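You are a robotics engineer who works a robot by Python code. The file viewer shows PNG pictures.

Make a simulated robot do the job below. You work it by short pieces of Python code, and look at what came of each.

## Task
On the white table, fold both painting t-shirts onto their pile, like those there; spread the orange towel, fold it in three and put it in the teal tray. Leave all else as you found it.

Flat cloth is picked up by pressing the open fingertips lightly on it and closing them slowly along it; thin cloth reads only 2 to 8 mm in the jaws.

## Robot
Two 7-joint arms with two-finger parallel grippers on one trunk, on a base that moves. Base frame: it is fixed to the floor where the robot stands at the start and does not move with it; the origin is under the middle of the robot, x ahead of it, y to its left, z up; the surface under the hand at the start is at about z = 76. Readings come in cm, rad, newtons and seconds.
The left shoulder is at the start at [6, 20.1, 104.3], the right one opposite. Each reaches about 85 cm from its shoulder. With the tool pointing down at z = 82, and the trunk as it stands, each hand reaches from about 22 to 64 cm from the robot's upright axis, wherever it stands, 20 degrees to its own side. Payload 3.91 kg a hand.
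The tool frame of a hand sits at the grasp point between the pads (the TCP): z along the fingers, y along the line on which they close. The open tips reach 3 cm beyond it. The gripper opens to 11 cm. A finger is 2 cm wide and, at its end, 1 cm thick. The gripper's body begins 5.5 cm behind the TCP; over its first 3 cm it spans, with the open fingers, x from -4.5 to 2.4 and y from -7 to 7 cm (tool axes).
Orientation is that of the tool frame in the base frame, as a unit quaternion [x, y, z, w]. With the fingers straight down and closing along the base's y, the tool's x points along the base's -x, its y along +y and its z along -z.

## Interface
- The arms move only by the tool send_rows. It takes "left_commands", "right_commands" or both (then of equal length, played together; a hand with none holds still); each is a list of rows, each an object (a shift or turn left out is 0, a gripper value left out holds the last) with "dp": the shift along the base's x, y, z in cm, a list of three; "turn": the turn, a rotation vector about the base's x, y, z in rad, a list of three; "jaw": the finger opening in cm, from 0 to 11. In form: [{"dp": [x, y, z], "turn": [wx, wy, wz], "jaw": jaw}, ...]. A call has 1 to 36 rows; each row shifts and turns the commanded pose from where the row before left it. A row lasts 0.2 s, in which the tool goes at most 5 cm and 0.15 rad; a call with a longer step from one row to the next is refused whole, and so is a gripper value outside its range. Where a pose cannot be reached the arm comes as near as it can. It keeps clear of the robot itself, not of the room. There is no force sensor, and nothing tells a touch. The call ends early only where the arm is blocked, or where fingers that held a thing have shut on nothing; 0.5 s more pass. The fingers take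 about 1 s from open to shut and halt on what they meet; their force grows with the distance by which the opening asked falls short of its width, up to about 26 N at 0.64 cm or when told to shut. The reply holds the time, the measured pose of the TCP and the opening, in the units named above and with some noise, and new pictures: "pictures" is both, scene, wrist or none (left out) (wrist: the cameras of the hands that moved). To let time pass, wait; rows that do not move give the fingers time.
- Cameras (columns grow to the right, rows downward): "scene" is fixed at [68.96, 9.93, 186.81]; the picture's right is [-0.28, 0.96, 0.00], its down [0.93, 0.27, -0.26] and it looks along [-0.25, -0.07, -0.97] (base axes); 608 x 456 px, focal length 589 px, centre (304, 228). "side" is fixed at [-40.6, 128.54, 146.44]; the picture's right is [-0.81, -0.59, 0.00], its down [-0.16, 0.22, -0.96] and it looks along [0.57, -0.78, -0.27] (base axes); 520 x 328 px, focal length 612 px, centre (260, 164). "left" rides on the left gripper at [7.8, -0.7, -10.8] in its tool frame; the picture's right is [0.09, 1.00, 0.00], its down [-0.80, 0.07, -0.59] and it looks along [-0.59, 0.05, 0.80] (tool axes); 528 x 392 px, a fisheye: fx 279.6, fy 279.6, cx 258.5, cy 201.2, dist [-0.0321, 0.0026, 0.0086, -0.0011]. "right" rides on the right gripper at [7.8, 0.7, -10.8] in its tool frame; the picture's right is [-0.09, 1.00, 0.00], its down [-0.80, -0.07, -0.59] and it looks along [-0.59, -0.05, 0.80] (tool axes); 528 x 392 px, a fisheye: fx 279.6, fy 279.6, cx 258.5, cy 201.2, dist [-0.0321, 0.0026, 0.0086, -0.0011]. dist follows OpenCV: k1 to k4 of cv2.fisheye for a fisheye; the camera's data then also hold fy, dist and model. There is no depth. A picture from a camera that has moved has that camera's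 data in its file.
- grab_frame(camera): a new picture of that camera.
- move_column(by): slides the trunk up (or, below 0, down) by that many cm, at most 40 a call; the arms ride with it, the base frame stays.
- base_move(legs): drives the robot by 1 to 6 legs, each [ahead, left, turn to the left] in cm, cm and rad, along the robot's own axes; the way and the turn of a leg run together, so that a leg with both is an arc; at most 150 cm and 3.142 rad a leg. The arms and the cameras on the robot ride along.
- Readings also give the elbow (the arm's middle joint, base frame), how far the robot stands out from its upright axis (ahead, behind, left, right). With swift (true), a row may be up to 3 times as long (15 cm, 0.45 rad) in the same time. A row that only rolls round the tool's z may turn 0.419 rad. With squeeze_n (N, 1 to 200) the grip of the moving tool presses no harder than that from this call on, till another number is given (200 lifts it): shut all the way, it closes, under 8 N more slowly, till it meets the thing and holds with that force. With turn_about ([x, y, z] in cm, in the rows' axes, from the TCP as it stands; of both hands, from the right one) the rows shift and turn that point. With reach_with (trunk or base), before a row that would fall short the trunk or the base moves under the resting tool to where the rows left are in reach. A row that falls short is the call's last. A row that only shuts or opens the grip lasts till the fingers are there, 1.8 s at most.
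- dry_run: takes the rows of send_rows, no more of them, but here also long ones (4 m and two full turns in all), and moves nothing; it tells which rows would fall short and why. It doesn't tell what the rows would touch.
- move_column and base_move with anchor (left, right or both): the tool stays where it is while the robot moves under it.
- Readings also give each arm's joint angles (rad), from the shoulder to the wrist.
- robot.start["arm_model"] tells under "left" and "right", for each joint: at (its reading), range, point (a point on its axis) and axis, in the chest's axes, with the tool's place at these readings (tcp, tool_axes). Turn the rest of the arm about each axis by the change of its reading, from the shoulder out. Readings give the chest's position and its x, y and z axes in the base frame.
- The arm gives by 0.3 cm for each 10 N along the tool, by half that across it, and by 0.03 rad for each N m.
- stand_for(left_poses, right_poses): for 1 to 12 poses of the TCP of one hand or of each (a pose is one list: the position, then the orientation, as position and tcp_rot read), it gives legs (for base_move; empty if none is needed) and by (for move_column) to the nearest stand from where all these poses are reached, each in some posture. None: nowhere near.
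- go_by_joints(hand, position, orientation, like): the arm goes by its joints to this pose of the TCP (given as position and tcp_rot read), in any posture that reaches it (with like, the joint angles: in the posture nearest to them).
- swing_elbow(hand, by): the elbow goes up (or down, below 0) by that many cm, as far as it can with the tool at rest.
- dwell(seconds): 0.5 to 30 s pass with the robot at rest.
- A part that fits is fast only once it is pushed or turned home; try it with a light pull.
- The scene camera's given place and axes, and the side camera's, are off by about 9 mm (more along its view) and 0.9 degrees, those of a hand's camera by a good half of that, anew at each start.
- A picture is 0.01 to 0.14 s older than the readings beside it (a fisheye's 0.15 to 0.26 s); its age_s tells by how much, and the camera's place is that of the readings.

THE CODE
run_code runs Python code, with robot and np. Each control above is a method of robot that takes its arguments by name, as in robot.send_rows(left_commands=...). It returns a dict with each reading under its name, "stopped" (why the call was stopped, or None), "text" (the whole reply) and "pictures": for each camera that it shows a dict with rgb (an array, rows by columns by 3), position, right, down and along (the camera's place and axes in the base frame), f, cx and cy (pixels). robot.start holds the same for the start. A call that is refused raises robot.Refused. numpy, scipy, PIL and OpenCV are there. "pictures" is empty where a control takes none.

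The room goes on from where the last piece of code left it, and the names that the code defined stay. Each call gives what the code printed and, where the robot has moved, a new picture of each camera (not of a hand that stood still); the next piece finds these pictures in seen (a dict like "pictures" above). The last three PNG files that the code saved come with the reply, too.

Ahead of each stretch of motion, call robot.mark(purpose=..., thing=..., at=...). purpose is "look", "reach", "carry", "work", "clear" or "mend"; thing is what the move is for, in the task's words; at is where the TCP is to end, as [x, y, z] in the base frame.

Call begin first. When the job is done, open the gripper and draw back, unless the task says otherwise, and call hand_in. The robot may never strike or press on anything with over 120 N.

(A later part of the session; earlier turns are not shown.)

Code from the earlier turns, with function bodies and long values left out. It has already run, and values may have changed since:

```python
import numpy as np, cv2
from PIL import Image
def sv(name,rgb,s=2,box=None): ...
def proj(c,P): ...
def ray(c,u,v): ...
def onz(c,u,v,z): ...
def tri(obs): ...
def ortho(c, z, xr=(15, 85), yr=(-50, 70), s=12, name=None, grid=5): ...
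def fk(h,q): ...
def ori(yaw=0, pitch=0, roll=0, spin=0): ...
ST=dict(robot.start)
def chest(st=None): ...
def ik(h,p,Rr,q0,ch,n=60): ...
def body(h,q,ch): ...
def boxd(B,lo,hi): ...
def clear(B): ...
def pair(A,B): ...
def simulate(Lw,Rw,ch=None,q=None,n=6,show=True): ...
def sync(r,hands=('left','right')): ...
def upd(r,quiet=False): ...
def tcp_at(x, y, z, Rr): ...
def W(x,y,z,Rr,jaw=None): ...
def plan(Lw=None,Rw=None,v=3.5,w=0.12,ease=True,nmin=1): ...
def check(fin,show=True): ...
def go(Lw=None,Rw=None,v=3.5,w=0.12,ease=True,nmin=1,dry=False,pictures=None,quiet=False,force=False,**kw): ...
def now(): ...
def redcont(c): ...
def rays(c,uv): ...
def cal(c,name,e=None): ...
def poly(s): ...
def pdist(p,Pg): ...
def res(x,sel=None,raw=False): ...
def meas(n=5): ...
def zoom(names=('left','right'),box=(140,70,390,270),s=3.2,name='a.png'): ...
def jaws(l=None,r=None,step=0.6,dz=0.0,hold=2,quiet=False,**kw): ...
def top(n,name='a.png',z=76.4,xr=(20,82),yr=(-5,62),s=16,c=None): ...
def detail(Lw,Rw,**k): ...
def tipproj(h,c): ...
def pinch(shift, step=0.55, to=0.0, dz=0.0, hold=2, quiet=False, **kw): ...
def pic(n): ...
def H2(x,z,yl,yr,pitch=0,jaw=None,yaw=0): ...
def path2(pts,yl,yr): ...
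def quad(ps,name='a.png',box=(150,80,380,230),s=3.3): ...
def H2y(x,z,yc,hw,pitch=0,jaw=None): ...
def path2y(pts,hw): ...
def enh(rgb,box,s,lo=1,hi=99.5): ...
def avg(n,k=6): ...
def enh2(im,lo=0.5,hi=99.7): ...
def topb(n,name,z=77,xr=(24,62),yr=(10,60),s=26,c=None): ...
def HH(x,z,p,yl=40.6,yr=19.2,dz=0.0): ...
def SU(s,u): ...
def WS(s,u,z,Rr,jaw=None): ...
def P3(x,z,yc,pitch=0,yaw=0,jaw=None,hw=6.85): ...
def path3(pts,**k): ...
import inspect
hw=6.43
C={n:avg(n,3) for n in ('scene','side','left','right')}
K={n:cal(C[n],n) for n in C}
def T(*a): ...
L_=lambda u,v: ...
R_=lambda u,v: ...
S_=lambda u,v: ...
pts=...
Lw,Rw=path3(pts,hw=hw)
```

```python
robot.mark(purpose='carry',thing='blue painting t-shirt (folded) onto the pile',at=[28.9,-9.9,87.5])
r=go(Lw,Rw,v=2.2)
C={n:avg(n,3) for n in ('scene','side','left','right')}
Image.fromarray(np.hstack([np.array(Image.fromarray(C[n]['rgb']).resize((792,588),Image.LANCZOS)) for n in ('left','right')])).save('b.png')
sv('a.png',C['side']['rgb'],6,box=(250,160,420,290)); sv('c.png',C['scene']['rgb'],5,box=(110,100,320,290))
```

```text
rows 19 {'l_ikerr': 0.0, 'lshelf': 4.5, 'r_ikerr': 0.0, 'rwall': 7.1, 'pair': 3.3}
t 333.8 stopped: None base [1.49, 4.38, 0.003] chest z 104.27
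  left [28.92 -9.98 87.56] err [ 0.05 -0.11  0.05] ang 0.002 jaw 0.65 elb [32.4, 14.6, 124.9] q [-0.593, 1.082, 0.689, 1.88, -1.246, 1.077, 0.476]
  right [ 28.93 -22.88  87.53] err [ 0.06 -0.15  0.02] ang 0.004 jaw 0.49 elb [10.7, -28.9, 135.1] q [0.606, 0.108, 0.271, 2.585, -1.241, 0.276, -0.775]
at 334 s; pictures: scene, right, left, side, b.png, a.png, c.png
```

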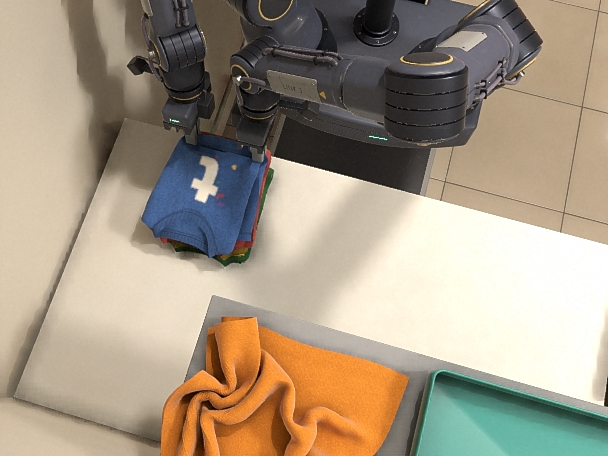

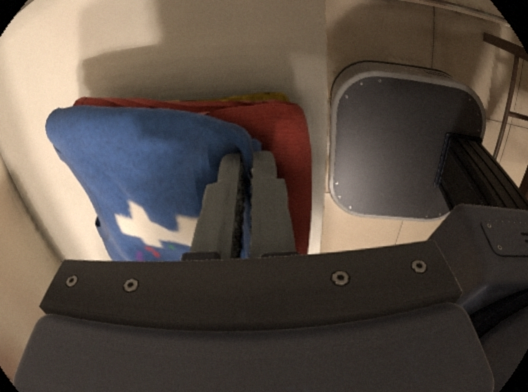

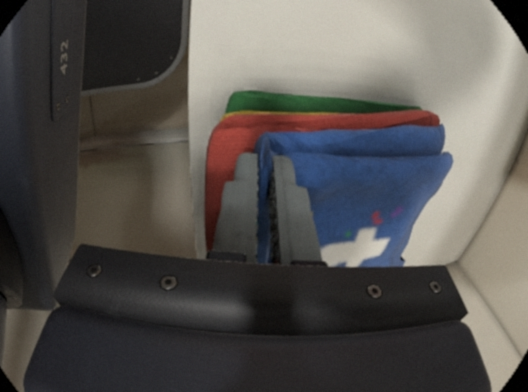

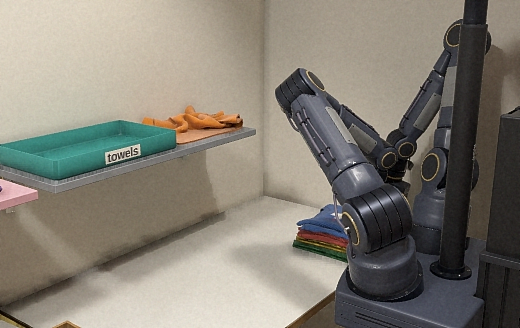

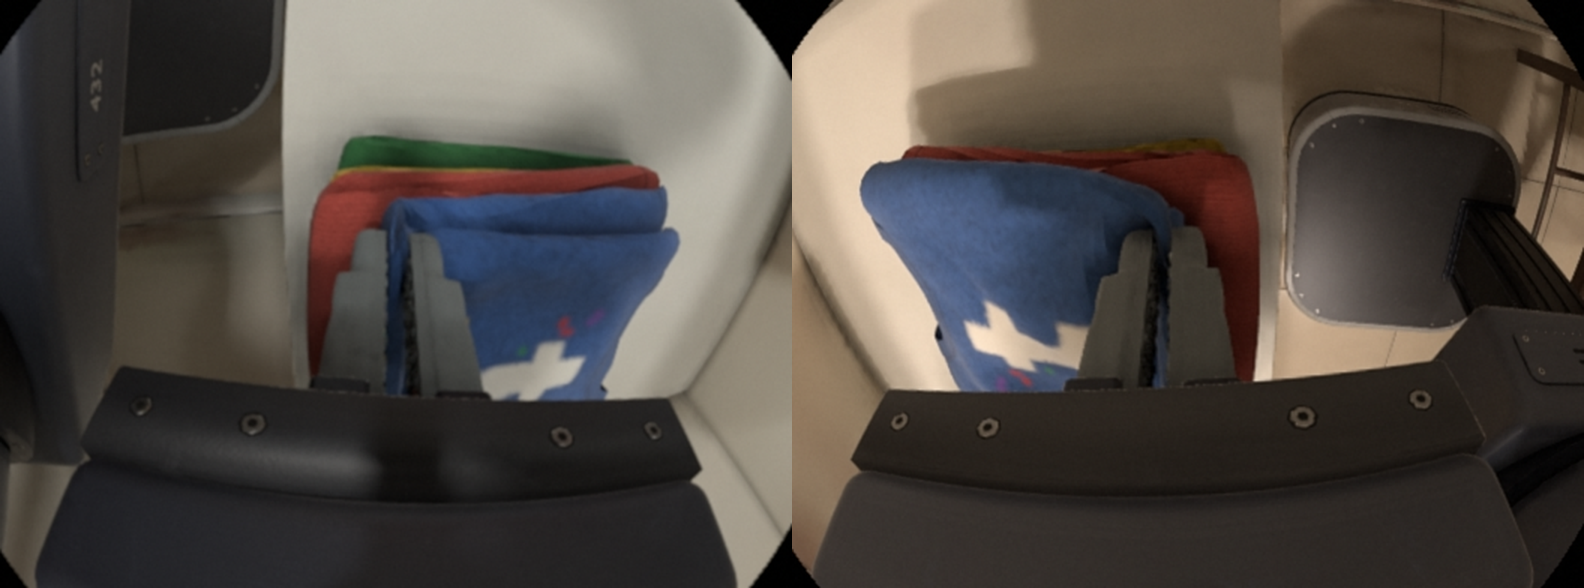

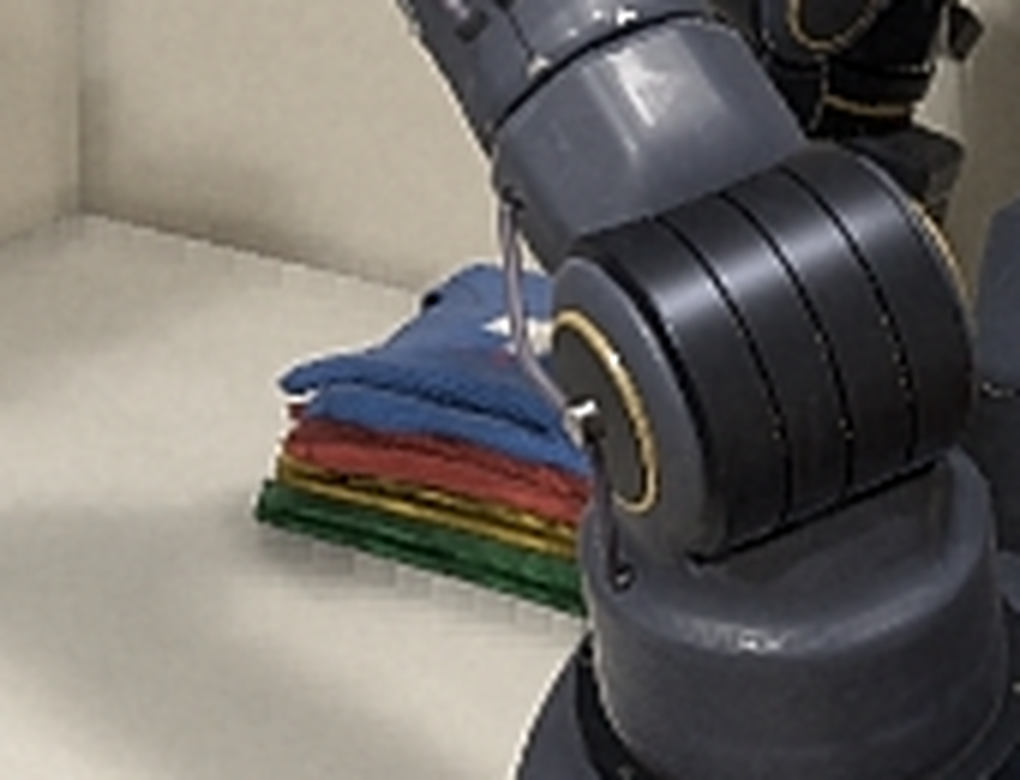

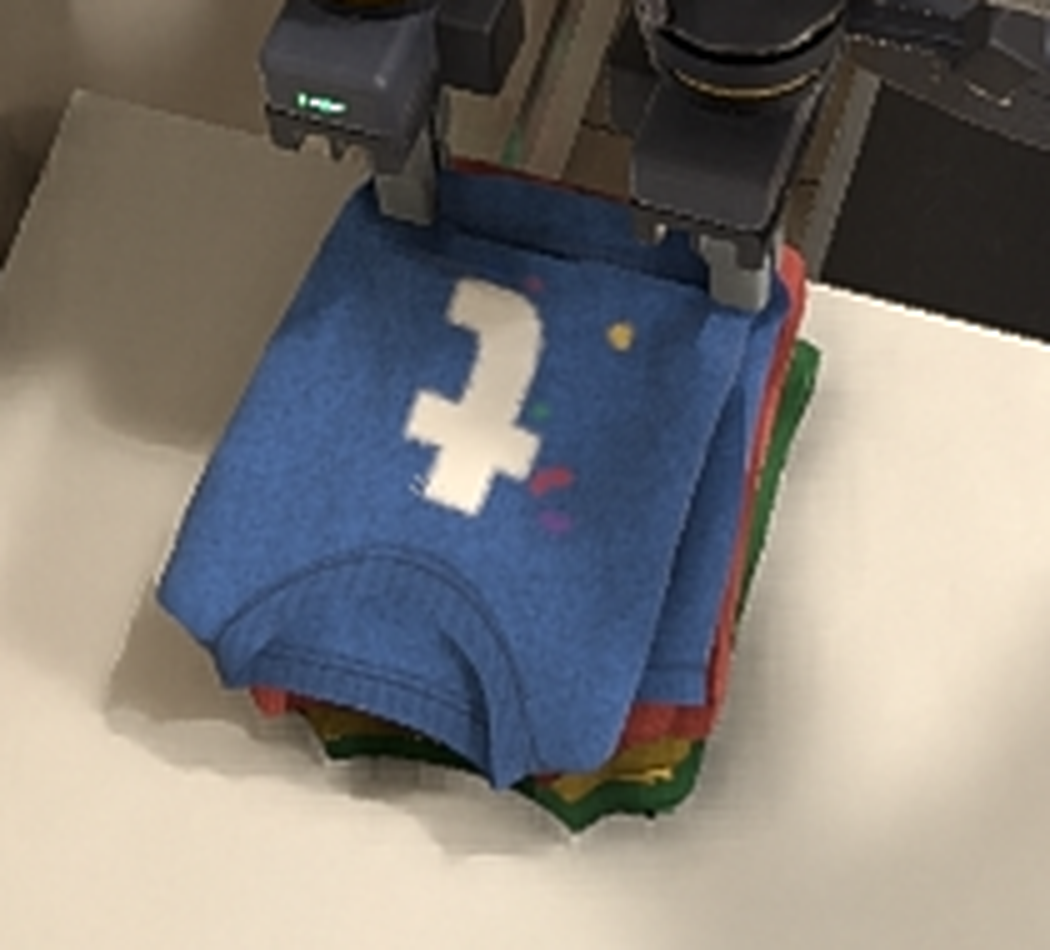

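```python
K={n:cal(C[n],n) for n in C}
ortho(K['scene'],84.3,(22,56),(-34,-2),28,'a.png')
Ls=lambda u,v:(K['left'],u/1.5,v/1.5); Rs=lambda u,v:(K['right'],(u-792)/1.5,v/1.5); Ss=lambda u,v:(K['scene'],110+u/5,100+v/5)
print('red spot',tri([Ls(565,326),Rs(1022,377),Ss(550,481)]))
print('purple',tri([Ls(597,317),Rs(1002,384),Ss(553,521)]))
print('shoulder L',tri([Ls(677,235),Ss(605,765)]),'hem L',tri([Ls(664,190),Ss(703,703)]))
print('shoulder R',tri([Rs(868,168),Ss(160,598)]))
```

```text
red spot (array([ 39.31, -14.51,  84.9 ]), [array([ 0.6, -0.1]), array([ 0.4, -0.2]), array([-0.1, -0.1])])
purple (array([ 40.92, -13.82,  85.29]), [array([-0.7,  0.2]), array([0.1, 0.6]), array([-0.1,  0.3])])
shoulder L (array([48.55, -9.72, 83.06]), [array([ 0.3, -1.1]), array([-0.5, -0.2])]) hem L (array([45.38, -6.93, 83.1 ]), [array([ 0.1, -0.4]), array([-0.2, -0. ])])
shoulder R (array([ 47.25, -27.32,  83.59]), [array([1.4, 1.6]), array([-1.2, -0. ])])
at 334 s; pictures: a.png
```

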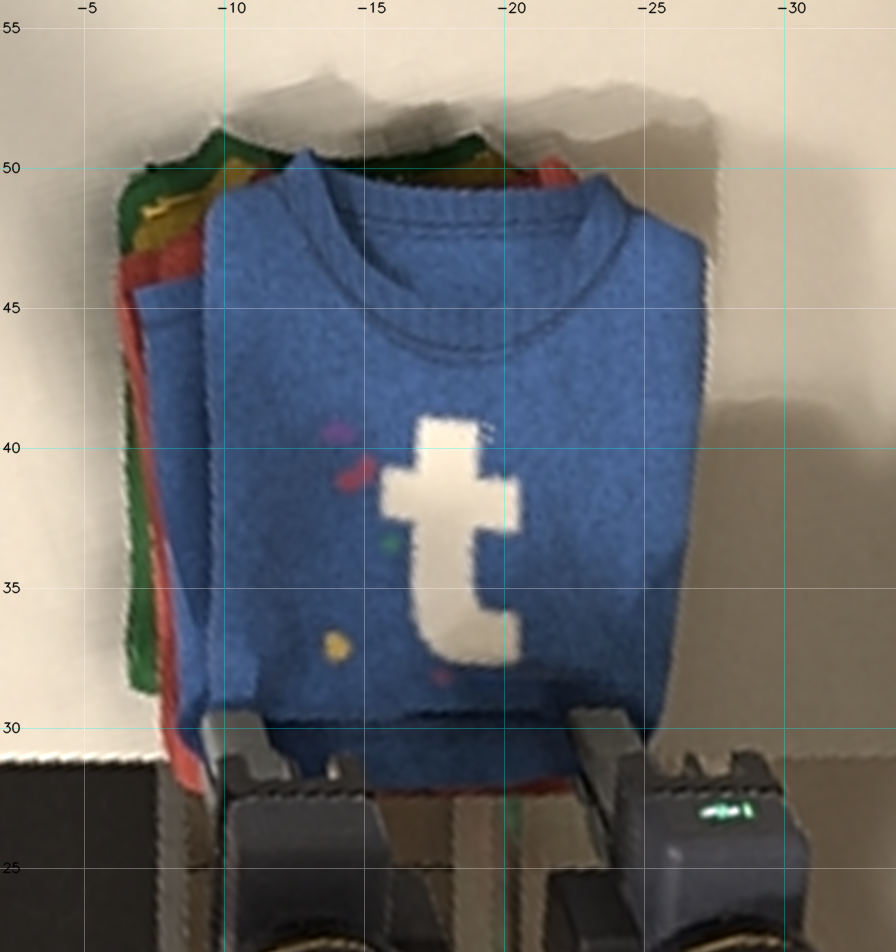

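```python
robot.mark(purpose='clear',thing='blue painting t-shirt on the pile',at=[28,-8,98])
r=jaws(2.6,2.6,step=0.7,hold=1,quiet=True)
Lw,Rw=path3([(28.4,84.9,-16.3,14,0,2.6),(27.2,85.3,-16.3,14,0,2.6),(26.6,88.5,-16.2,13,0,2.6),(29,96,-14.5,12,0,2.6)],hw=hw)
r=go(Lw,Rw,v=2.0)
C={n:avg(n,3) for n in ('scene','side','left','right')}
Image.fromarray(np.hstack([np.array(Image.fromarray(C[n]['rgb']).resize((792,588),Image.LANCZOS)) for n in ('left','right')])).save('b.png')
sv('a.png',C['side']['rgb'],6,box=(250,160,420,290)); sv('c.png',C['scene']['rgb'],5,box=(110,100,320,290))
```

```text
rows 9 {'l_ikerr': 0.0, 'r_ikerr': 0.0, 'rwall': 7.9, 'pair': 3.3}
t 338.1 stopped: None base [1.49, 4.38, 0.003] chest z 104.3
  left [28.41 -8.17 98.98] err [ 0.03 -0.1   0.05] ang 0.005 jaw 2.57 elb [30.0, 20.7, 129.3] q [-0.508, 0.86, 0.897, 1.833, -0.988, 1.29, 0.272]
  right [ 28.42 -21.04  98.96] err [ 0.04 -0.11  0.03] ang 0.004 jaw 2.59 elb [-2.1, -22.1, 136.0] q [0.445, -0.326, 0.346, 2.429, -0.293, 0.789, -1.525]
at 338 s; pictures: scene, right, left, side, b.png, a.png, c.png
```

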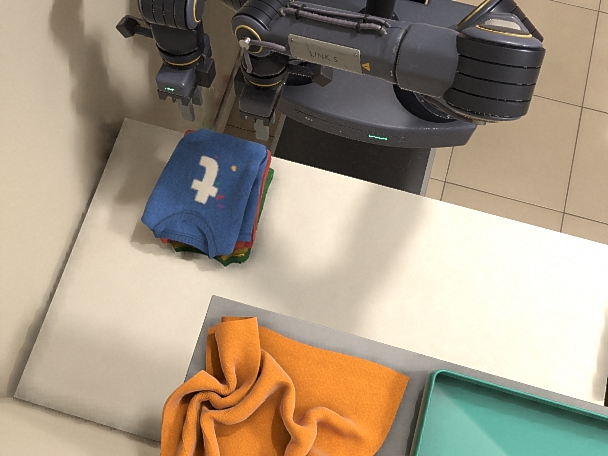

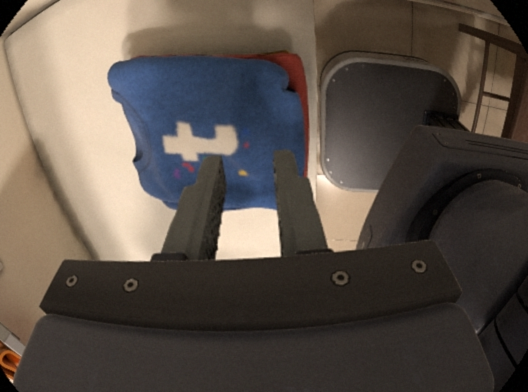

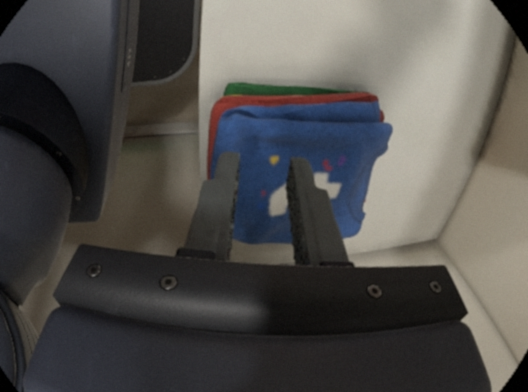

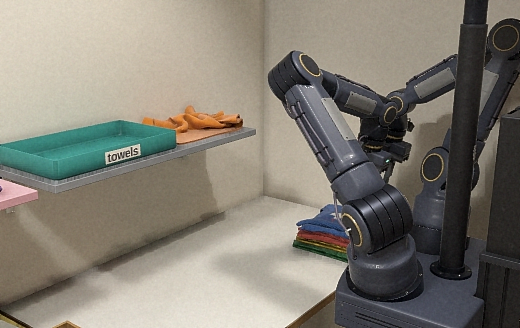

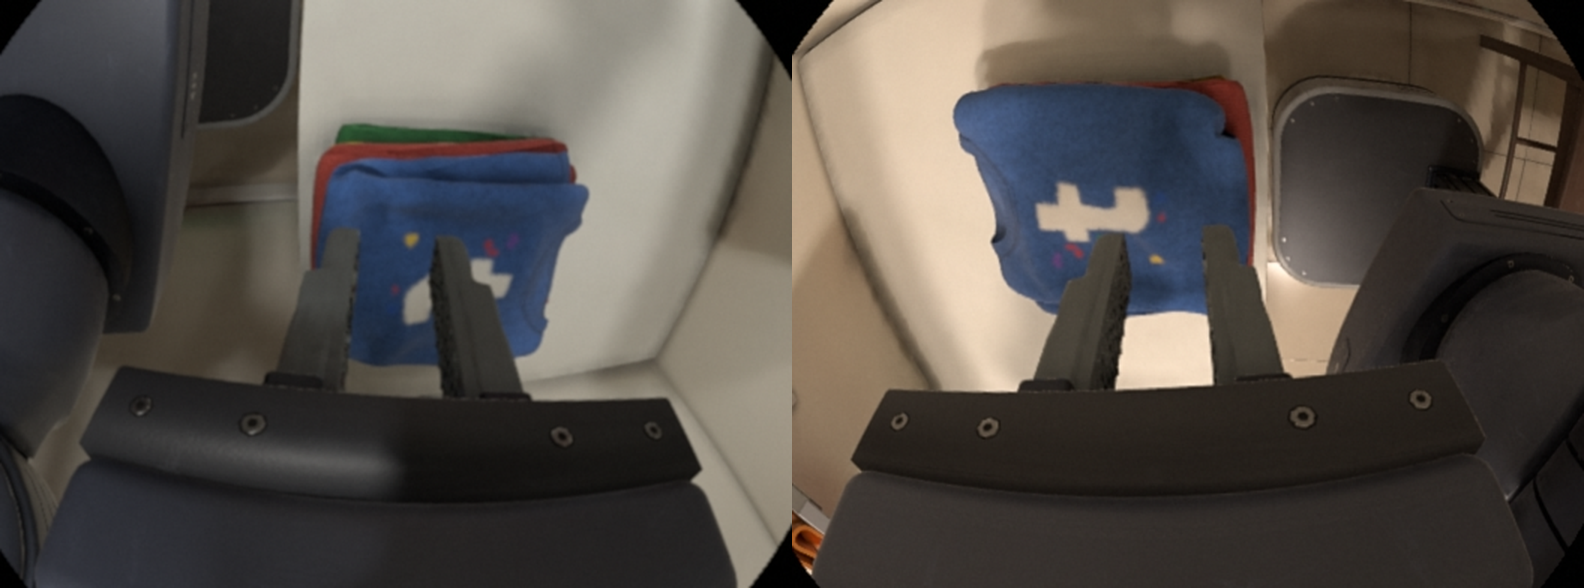

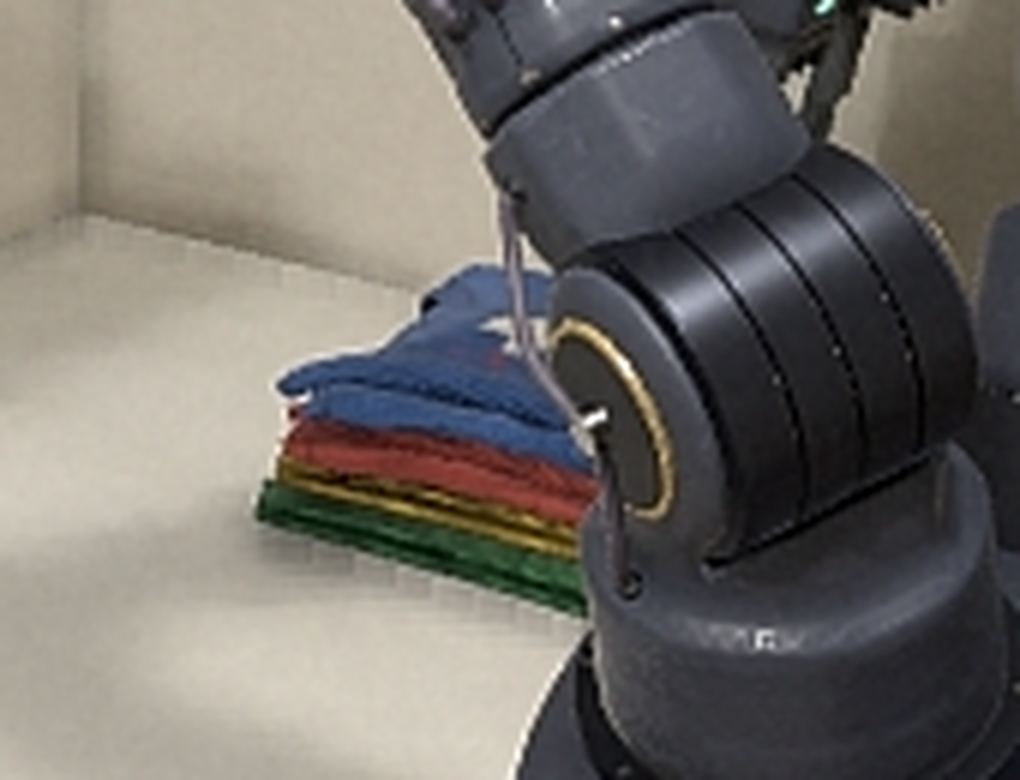

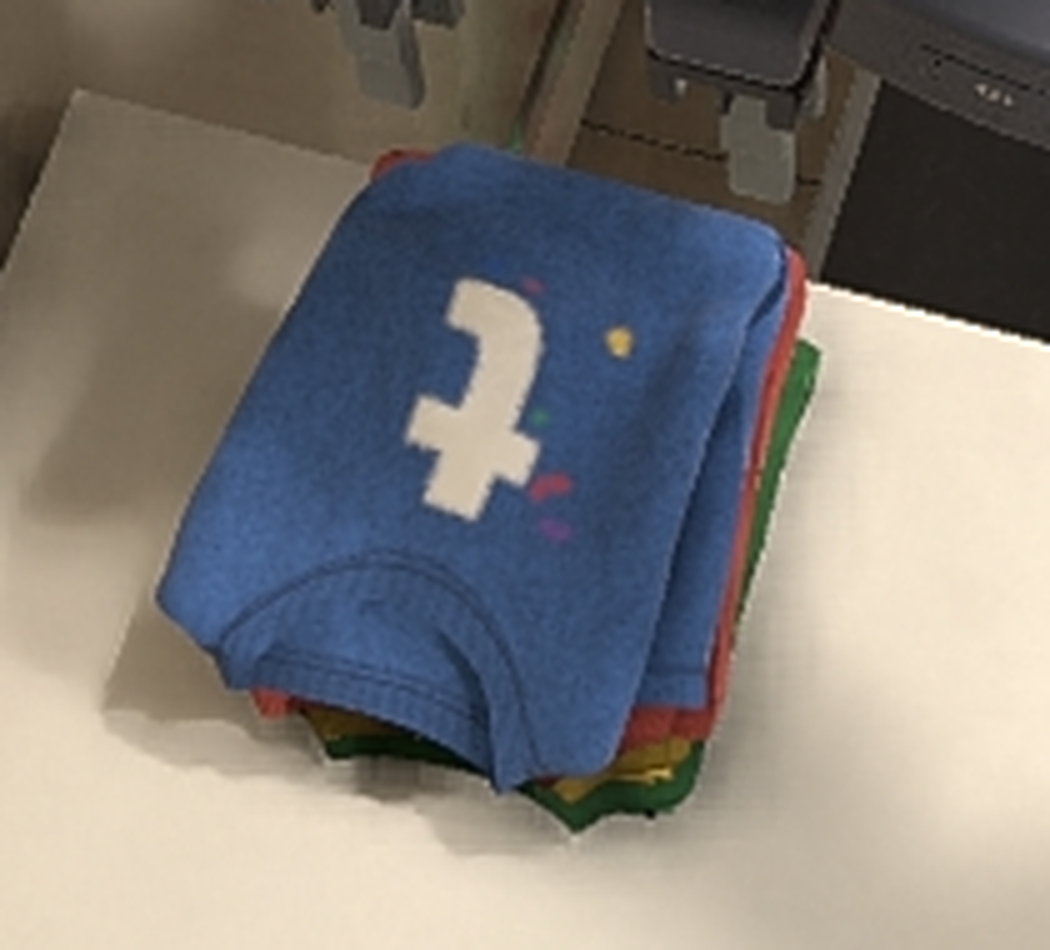

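```python
C={n:avg(n,10) for n in ('scene','side','left','right')}
K={n:cal(C[n],n) for n in C}
sv('a.png',C['scene']['rgb'],5,box=(150,290,430,456))
ortho(K['scene'],110.5,(55,85),(-12,45),24,'b.png')
sv('c.png',C['side']['rgb'],10,box=(130,95,265,160))
```

```text
at 338 s; pictures: a.png, b.png, c.png
```

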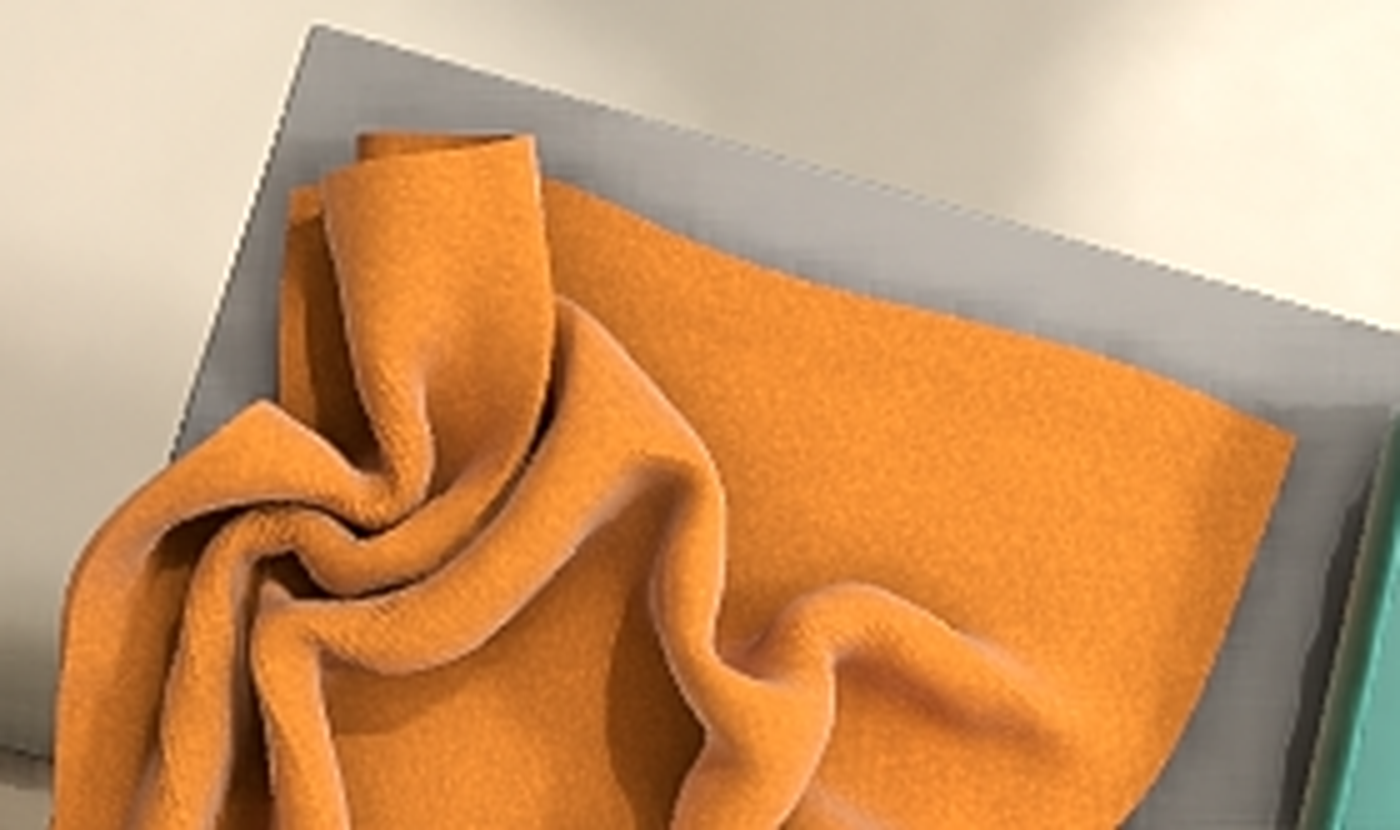

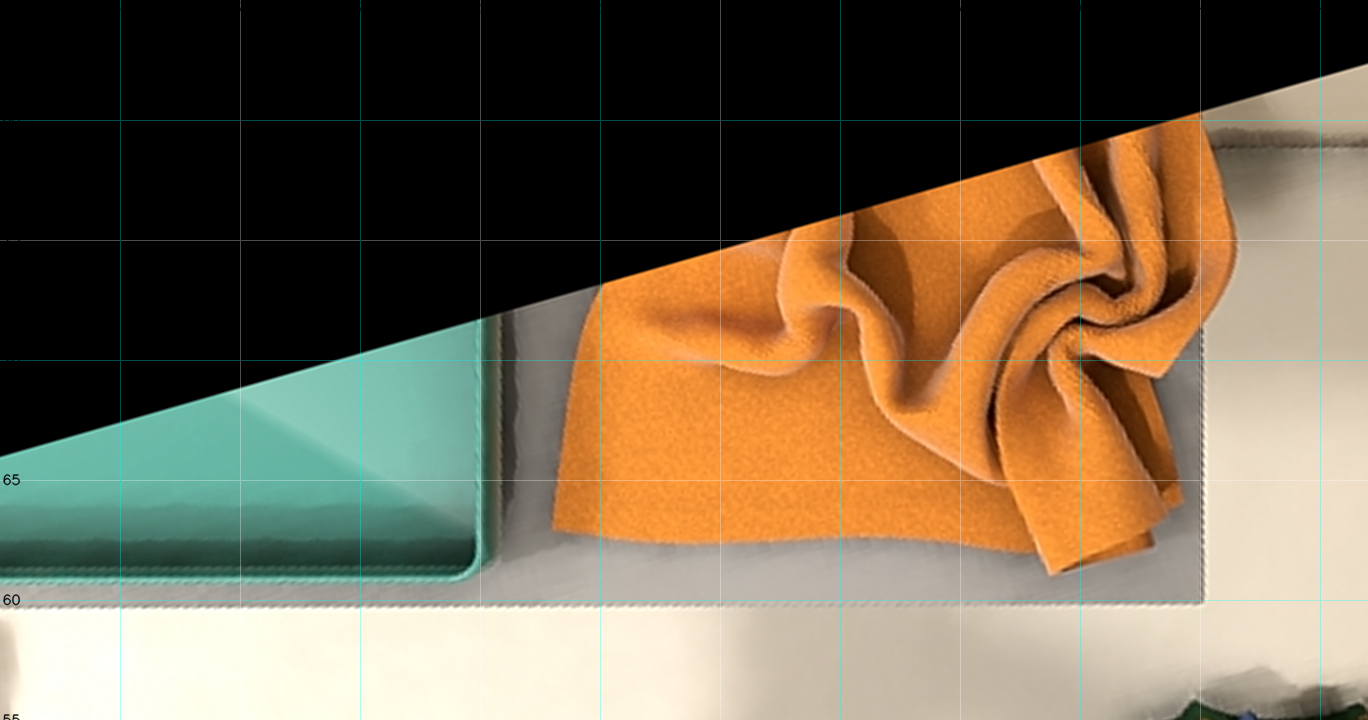

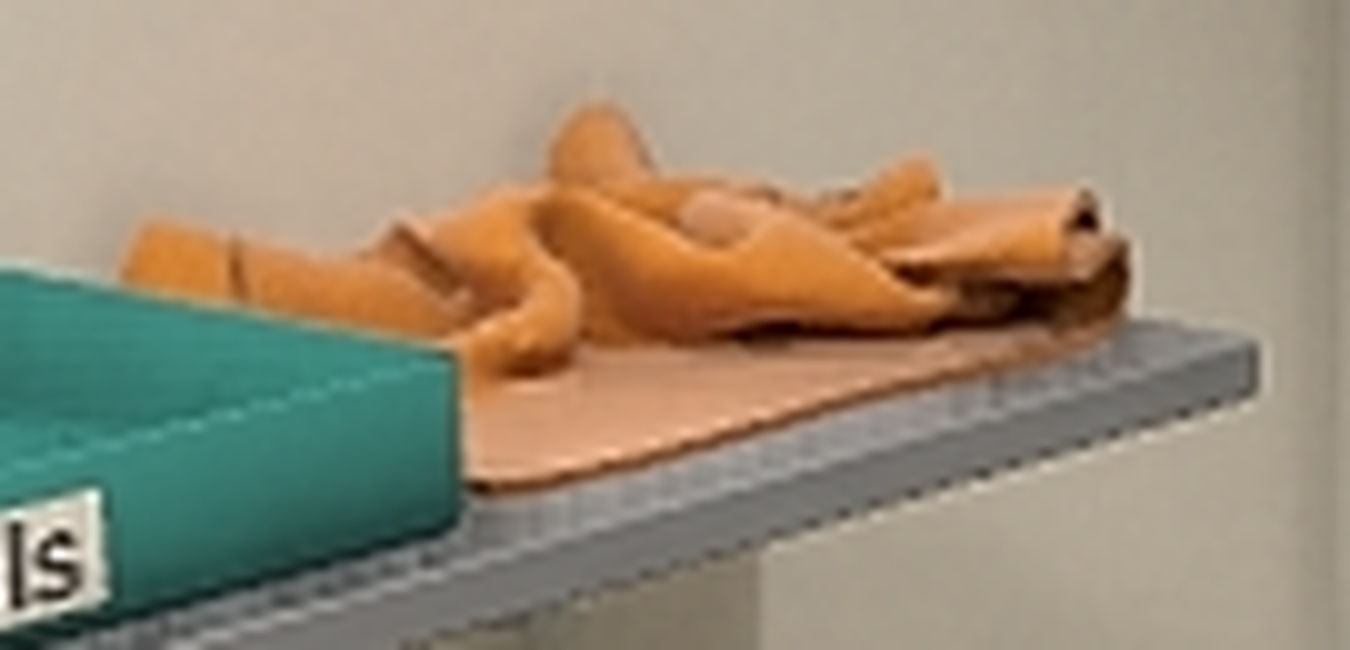

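```python
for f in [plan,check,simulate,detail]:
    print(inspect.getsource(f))
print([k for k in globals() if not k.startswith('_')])
print({k:v for k,v in ST.items() if k!='text'})
```

```text
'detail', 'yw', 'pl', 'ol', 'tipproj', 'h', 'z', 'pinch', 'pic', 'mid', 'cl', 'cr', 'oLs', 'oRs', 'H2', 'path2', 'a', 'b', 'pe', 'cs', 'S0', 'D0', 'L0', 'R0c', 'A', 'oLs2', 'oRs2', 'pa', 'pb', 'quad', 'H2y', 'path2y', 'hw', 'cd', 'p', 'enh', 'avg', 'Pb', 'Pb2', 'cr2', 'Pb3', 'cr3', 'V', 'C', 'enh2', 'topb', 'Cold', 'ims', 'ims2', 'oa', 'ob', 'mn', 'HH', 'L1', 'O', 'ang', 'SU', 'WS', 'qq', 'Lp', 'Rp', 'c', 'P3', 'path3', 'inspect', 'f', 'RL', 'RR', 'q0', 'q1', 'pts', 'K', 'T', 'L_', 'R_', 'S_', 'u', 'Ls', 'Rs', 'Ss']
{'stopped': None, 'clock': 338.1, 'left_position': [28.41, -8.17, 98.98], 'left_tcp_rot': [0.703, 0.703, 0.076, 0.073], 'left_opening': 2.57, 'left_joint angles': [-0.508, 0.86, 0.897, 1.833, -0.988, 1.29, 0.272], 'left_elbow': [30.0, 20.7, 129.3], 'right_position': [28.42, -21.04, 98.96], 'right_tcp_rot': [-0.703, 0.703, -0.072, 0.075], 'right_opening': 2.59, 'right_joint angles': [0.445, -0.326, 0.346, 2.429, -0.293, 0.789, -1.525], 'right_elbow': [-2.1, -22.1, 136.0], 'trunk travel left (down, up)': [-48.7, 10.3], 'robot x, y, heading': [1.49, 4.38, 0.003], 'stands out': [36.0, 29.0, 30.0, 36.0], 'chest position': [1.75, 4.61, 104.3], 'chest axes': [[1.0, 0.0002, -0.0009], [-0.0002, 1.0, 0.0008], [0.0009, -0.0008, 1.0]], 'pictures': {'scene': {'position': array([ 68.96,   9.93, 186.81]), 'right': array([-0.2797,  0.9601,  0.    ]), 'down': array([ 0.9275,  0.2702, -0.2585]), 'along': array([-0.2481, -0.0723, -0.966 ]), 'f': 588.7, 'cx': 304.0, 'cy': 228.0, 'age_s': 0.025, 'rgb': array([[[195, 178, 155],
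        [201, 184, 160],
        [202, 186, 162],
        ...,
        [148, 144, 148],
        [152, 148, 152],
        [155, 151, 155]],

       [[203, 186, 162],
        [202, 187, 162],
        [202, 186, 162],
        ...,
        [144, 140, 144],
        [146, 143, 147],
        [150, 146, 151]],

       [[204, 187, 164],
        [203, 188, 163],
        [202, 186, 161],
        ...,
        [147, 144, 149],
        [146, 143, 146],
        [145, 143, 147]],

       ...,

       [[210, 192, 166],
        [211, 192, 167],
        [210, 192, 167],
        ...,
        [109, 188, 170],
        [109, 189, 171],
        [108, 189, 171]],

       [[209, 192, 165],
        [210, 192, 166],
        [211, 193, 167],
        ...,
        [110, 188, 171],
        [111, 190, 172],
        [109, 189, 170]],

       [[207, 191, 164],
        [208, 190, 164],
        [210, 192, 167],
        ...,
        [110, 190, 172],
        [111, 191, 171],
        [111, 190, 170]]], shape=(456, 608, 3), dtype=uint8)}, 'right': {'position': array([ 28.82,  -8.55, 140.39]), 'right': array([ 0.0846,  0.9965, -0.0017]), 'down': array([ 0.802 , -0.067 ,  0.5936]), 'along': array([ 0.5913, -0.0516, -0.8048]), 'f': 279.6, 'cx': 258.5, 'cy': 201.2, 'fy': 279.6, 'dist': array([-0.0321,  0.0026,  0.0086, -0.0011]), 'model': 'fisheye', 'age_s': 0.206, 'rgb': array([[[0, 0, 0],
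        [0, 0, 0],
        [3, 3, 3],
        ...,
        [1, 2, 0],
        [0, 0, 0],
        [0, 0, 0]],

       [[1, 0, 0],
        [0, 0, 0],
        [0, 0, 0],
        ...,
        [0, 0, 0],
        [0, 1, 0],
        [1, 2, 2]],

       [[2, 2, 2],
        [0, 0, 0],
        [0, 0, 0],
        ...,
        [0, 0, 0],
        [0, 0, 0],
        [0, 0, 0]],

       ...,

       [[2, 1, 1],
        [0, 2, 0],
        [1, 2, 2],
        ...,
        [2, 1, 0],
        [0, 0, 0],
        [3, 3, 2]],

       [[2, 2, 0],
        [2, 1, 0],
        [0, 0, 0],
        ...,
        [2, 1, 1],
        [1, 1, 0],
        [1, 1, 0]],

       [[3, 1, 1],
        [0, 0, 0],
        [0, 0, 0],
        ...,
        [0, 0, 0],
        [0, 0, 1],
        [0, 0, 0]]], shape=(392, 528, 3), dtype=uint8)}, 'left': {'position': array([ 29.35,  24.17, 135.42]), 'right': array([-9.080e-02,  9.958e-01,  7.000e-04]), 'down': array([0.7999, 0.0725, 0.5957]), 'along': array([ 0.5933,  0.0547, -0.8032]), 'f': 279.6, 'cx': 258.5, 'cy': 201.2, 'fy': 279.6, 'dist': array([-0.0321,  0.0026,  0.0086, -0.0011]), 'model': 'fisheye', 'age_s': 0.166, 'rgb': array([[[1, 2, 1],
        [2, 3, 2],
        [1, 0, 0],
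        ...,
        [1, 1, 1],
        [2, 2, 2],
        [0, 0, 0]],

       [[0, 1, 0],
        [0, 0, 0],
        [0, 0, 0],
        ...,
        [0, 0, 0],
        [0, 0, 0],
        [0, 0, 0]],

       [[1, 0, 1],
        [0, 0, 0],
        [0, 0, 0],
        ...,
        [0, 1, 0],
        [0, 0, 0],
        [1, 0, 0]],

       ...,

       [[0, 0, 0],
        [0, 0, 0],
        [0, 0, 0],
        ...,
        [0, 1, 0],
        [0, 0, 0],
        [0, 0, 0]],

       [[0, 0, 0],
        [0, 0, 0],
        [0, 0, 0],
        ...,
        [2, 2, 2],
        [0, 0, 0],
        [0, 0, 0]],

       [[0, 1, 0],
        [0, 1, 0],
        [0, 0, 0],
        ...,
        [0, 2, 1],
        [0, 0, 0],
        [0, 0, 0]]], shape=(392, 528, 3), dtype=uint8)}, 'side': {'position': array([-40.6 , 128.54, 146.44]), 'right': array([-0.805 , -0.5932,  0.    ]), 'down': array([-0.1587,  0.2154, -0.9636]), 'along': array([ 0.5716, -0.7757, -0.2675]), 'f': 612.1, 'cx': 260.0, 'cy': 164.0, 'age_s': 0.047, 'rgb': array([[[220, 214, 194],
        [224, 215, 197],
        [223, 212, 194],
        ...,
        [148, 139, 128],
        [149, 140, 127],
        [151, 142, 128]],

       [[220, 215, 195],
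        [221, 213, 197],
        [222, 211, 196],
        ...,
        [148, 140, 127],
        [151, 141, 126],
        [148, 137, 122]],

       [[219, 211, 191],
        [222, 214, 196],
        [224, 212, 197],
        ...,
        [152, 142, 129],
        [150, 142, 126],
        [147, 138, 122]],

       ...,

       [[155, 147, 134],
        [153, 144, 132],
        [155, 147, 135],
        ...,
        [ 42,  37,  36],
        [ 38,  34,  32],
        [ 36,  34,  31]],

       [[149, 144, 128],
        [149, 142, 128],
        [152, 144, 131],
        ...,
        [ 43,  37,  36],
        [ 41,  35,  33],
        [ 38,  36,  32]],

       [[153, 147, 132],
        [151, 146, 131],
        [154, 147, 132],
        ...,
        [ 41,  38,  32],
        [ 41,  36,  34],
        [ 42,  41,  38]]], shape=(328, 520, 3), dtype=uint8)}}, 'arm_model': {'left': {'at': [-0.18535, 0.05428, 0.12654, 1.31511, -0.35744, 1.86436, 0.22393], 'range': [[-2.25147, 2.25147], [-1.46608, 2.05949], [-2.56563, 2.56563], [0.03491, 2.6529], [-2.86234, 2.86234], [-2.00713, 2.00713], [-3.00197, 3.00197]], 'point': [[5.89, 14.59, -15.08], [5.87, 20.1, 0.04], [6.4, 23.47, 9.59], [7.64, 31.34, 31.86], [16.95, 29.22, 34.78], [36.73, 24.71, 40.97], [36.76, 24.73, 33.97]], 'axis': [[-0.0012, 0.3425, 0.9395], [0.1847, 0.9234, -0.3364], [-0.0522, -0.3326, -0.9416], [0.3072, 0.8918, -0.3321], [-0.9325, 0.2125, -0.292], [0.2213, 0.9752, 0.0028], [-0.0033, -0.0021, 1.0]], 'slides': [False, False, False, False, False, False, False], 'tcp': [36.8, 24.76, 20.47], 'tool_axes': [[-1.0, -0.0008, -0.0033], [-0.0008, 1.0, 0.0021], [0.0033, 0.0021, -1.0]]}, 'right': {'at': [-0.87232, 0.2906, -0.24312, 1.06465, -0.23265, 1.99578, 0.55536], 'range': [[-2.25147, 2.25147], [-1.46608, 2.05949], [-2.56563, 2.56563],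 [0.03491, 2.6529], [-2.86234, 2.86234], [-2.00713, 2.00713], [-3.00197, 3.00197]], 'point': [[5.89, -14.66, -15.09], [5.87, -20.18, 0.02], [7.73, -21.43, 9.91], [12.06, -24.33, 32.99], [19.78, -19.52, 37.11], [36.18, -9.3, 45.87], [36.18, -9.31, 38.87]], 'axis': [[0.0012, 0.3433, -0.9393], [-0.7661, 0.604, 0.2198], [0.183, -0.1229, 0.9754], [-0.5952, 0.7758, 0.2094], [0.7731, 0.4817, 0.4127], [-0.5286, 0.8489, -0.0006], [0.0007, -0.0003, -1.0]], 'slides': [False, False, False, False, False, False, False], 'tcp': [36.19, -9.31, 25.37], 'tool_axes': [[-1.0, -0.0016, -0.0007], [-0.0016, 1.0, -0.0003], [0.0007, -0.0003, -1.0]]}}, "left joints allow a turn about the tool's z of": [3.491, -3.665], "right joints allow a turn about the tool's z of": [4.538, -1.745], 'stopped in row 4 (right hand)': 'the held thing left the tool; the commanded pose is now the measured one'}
at 338 s; pictures: none, as the robot has not moved
```

```python
def clear(B):
    return dict(shelf=round(min(boxd(B,[59.3,-6,107.8],[85,61,110.3]),boxd(B,[60.5,24,110],[85,60,115.3]),boxd(B,[59,62,106],[85,140,111])),1),table=round((B[:,2]-B[:,3]).min()-76,1),
                wall=round(min((B[:,1]-B[:,3]).min()+42,81-(B[:,0]+B[:,3]).max()),1))
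ch=chest(); ch2=(ch[0]+[0,0,9.5],ch[1])
f2=lambda w:(w[0],w[1])
Lw=[W(44,8,119,ori(spin=-90,pitch=10)),W(62,20.5,120,ori(spin=-90,pitch=10)),W(64.3,20.5,110.3,ori(spin=-90,pitch=0))]
Rw=[W(44,-13,121,ori(spin=90,pitch=18)),W(63,-7,123,ori(spin=90,pitch=25)),W(69,-3.3,113,ori(spin=90,pitch=25))]
simulate([f2(w) for w in Lw],[f2(w) for w in Rw],ch=ch2);
```

```text
0 {'rwall': 9.0, 'pair': 4.7} err 0.0 0.0 elb [ 25.  36. 141.] [  9. -28. 145.] 
     [ 0.06  0.55  1.06  1.57 -0.81  1.54 -0.49] [ 0.34  0.05  0.78  1.76 -0.51  1.23 -1.05]
1 {'rwall': 7.9} err 0.0 0.0 elb [ 32.  35. 135.] [ 28. -25. 139.] 
     [ 0.12  0.8   0.93  0.91 -1.01  1.69 -1.07] [-0.    0.65  0.73  1.1  -0.95  1.38 -0.95]
2 {'lshelf': 3.3, 'lwall': 9.2, 'rshelf': 7.6, 'rwall': 9.4} err 0.0 0.0 elb [ 36.  34. 129.] [ 34. -22. 134.] 
     [ 0.1   1.02  0.87  0.77 -1.02  1.71 -1.13] [-0.05  0.89  0.65  1.02 -1.06  1.23 -0.89]
at 338 s; pictures: none, as the robot has not moved
```

```python
Ctow=dict(C)
robot.mark(purpose='reach',thing='orange towel, two corners of its near edge',at=[62.5,20.5,122])
r=robot.move_column(by=9.5); sync(r); upd(r)
Lw=[W(44,8,118.5,ori(spin=-90,pitch=10),3.2),W(62.5,20.3,119,ori(spin=-90,pitch=6),3.8)]
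Rw=[W(44,-13,121,ori(spin=90,pitch=18),3.0),W(63,-7,123,ori(spin=90,pitch=25),3.4)]
r=go(Lw,Rw,v=3.8)
C={n:avg(n,6) for n in ('scene','side','left','right')}
sv('a.png',C['left']['rgb'],2.5); sv('b.png',C['right']['rgb'],2.5)
```

```text
t 339.8 stopped: None base [1.49, 4.38, 0.003] chest z 113.78
  left [ 28.44  -8.17 108.42] err [0. 0. 0.] ang 0.000 jaw 2.57 elb [30.2, 20.7, 138.7] q [-0.504, 0.864, 0.902, 1.833, -0.993, 1.293, 0.276]
  right [ 28.44 -21.08 108.35] err [0. 0. 0.] ang 0.000 jaw 2.59 elb [-2.0, -22.0, 145.5] q [0.454, -0.325, 0.351, 2.431, -0.29, 0.784, -1.531]
rows 15 {'l_ikerr': 0.0, 'r_ikerr': 0.0, 'rwall': 7.8, 'pair': 3.8}
t 343.8 stopped: None base [1.49, 4.38, 0.003] chest z 113.78
  left [ 62.14  20.28 122.04] err [-0.05 -0.02  0.06] ang 0.005 jaw 3.67 elb [33.2, 34.2, 133.8] q [0.075, 0.86, 0.916, 0.815, -1.009, 1.765, -1.101]
  right [ 61.77  -6.85 125.81] err [0.04 0.15 0.09] ang 0.004 jaw 3.48 elb [27.6, -24.6, 139.5] q [-0.009, 0.632, 0.712, 1.112, -0.935, 1.375, -0.946]
at 344 s; pictures: scene, right, left, side, a.png, b.png
```

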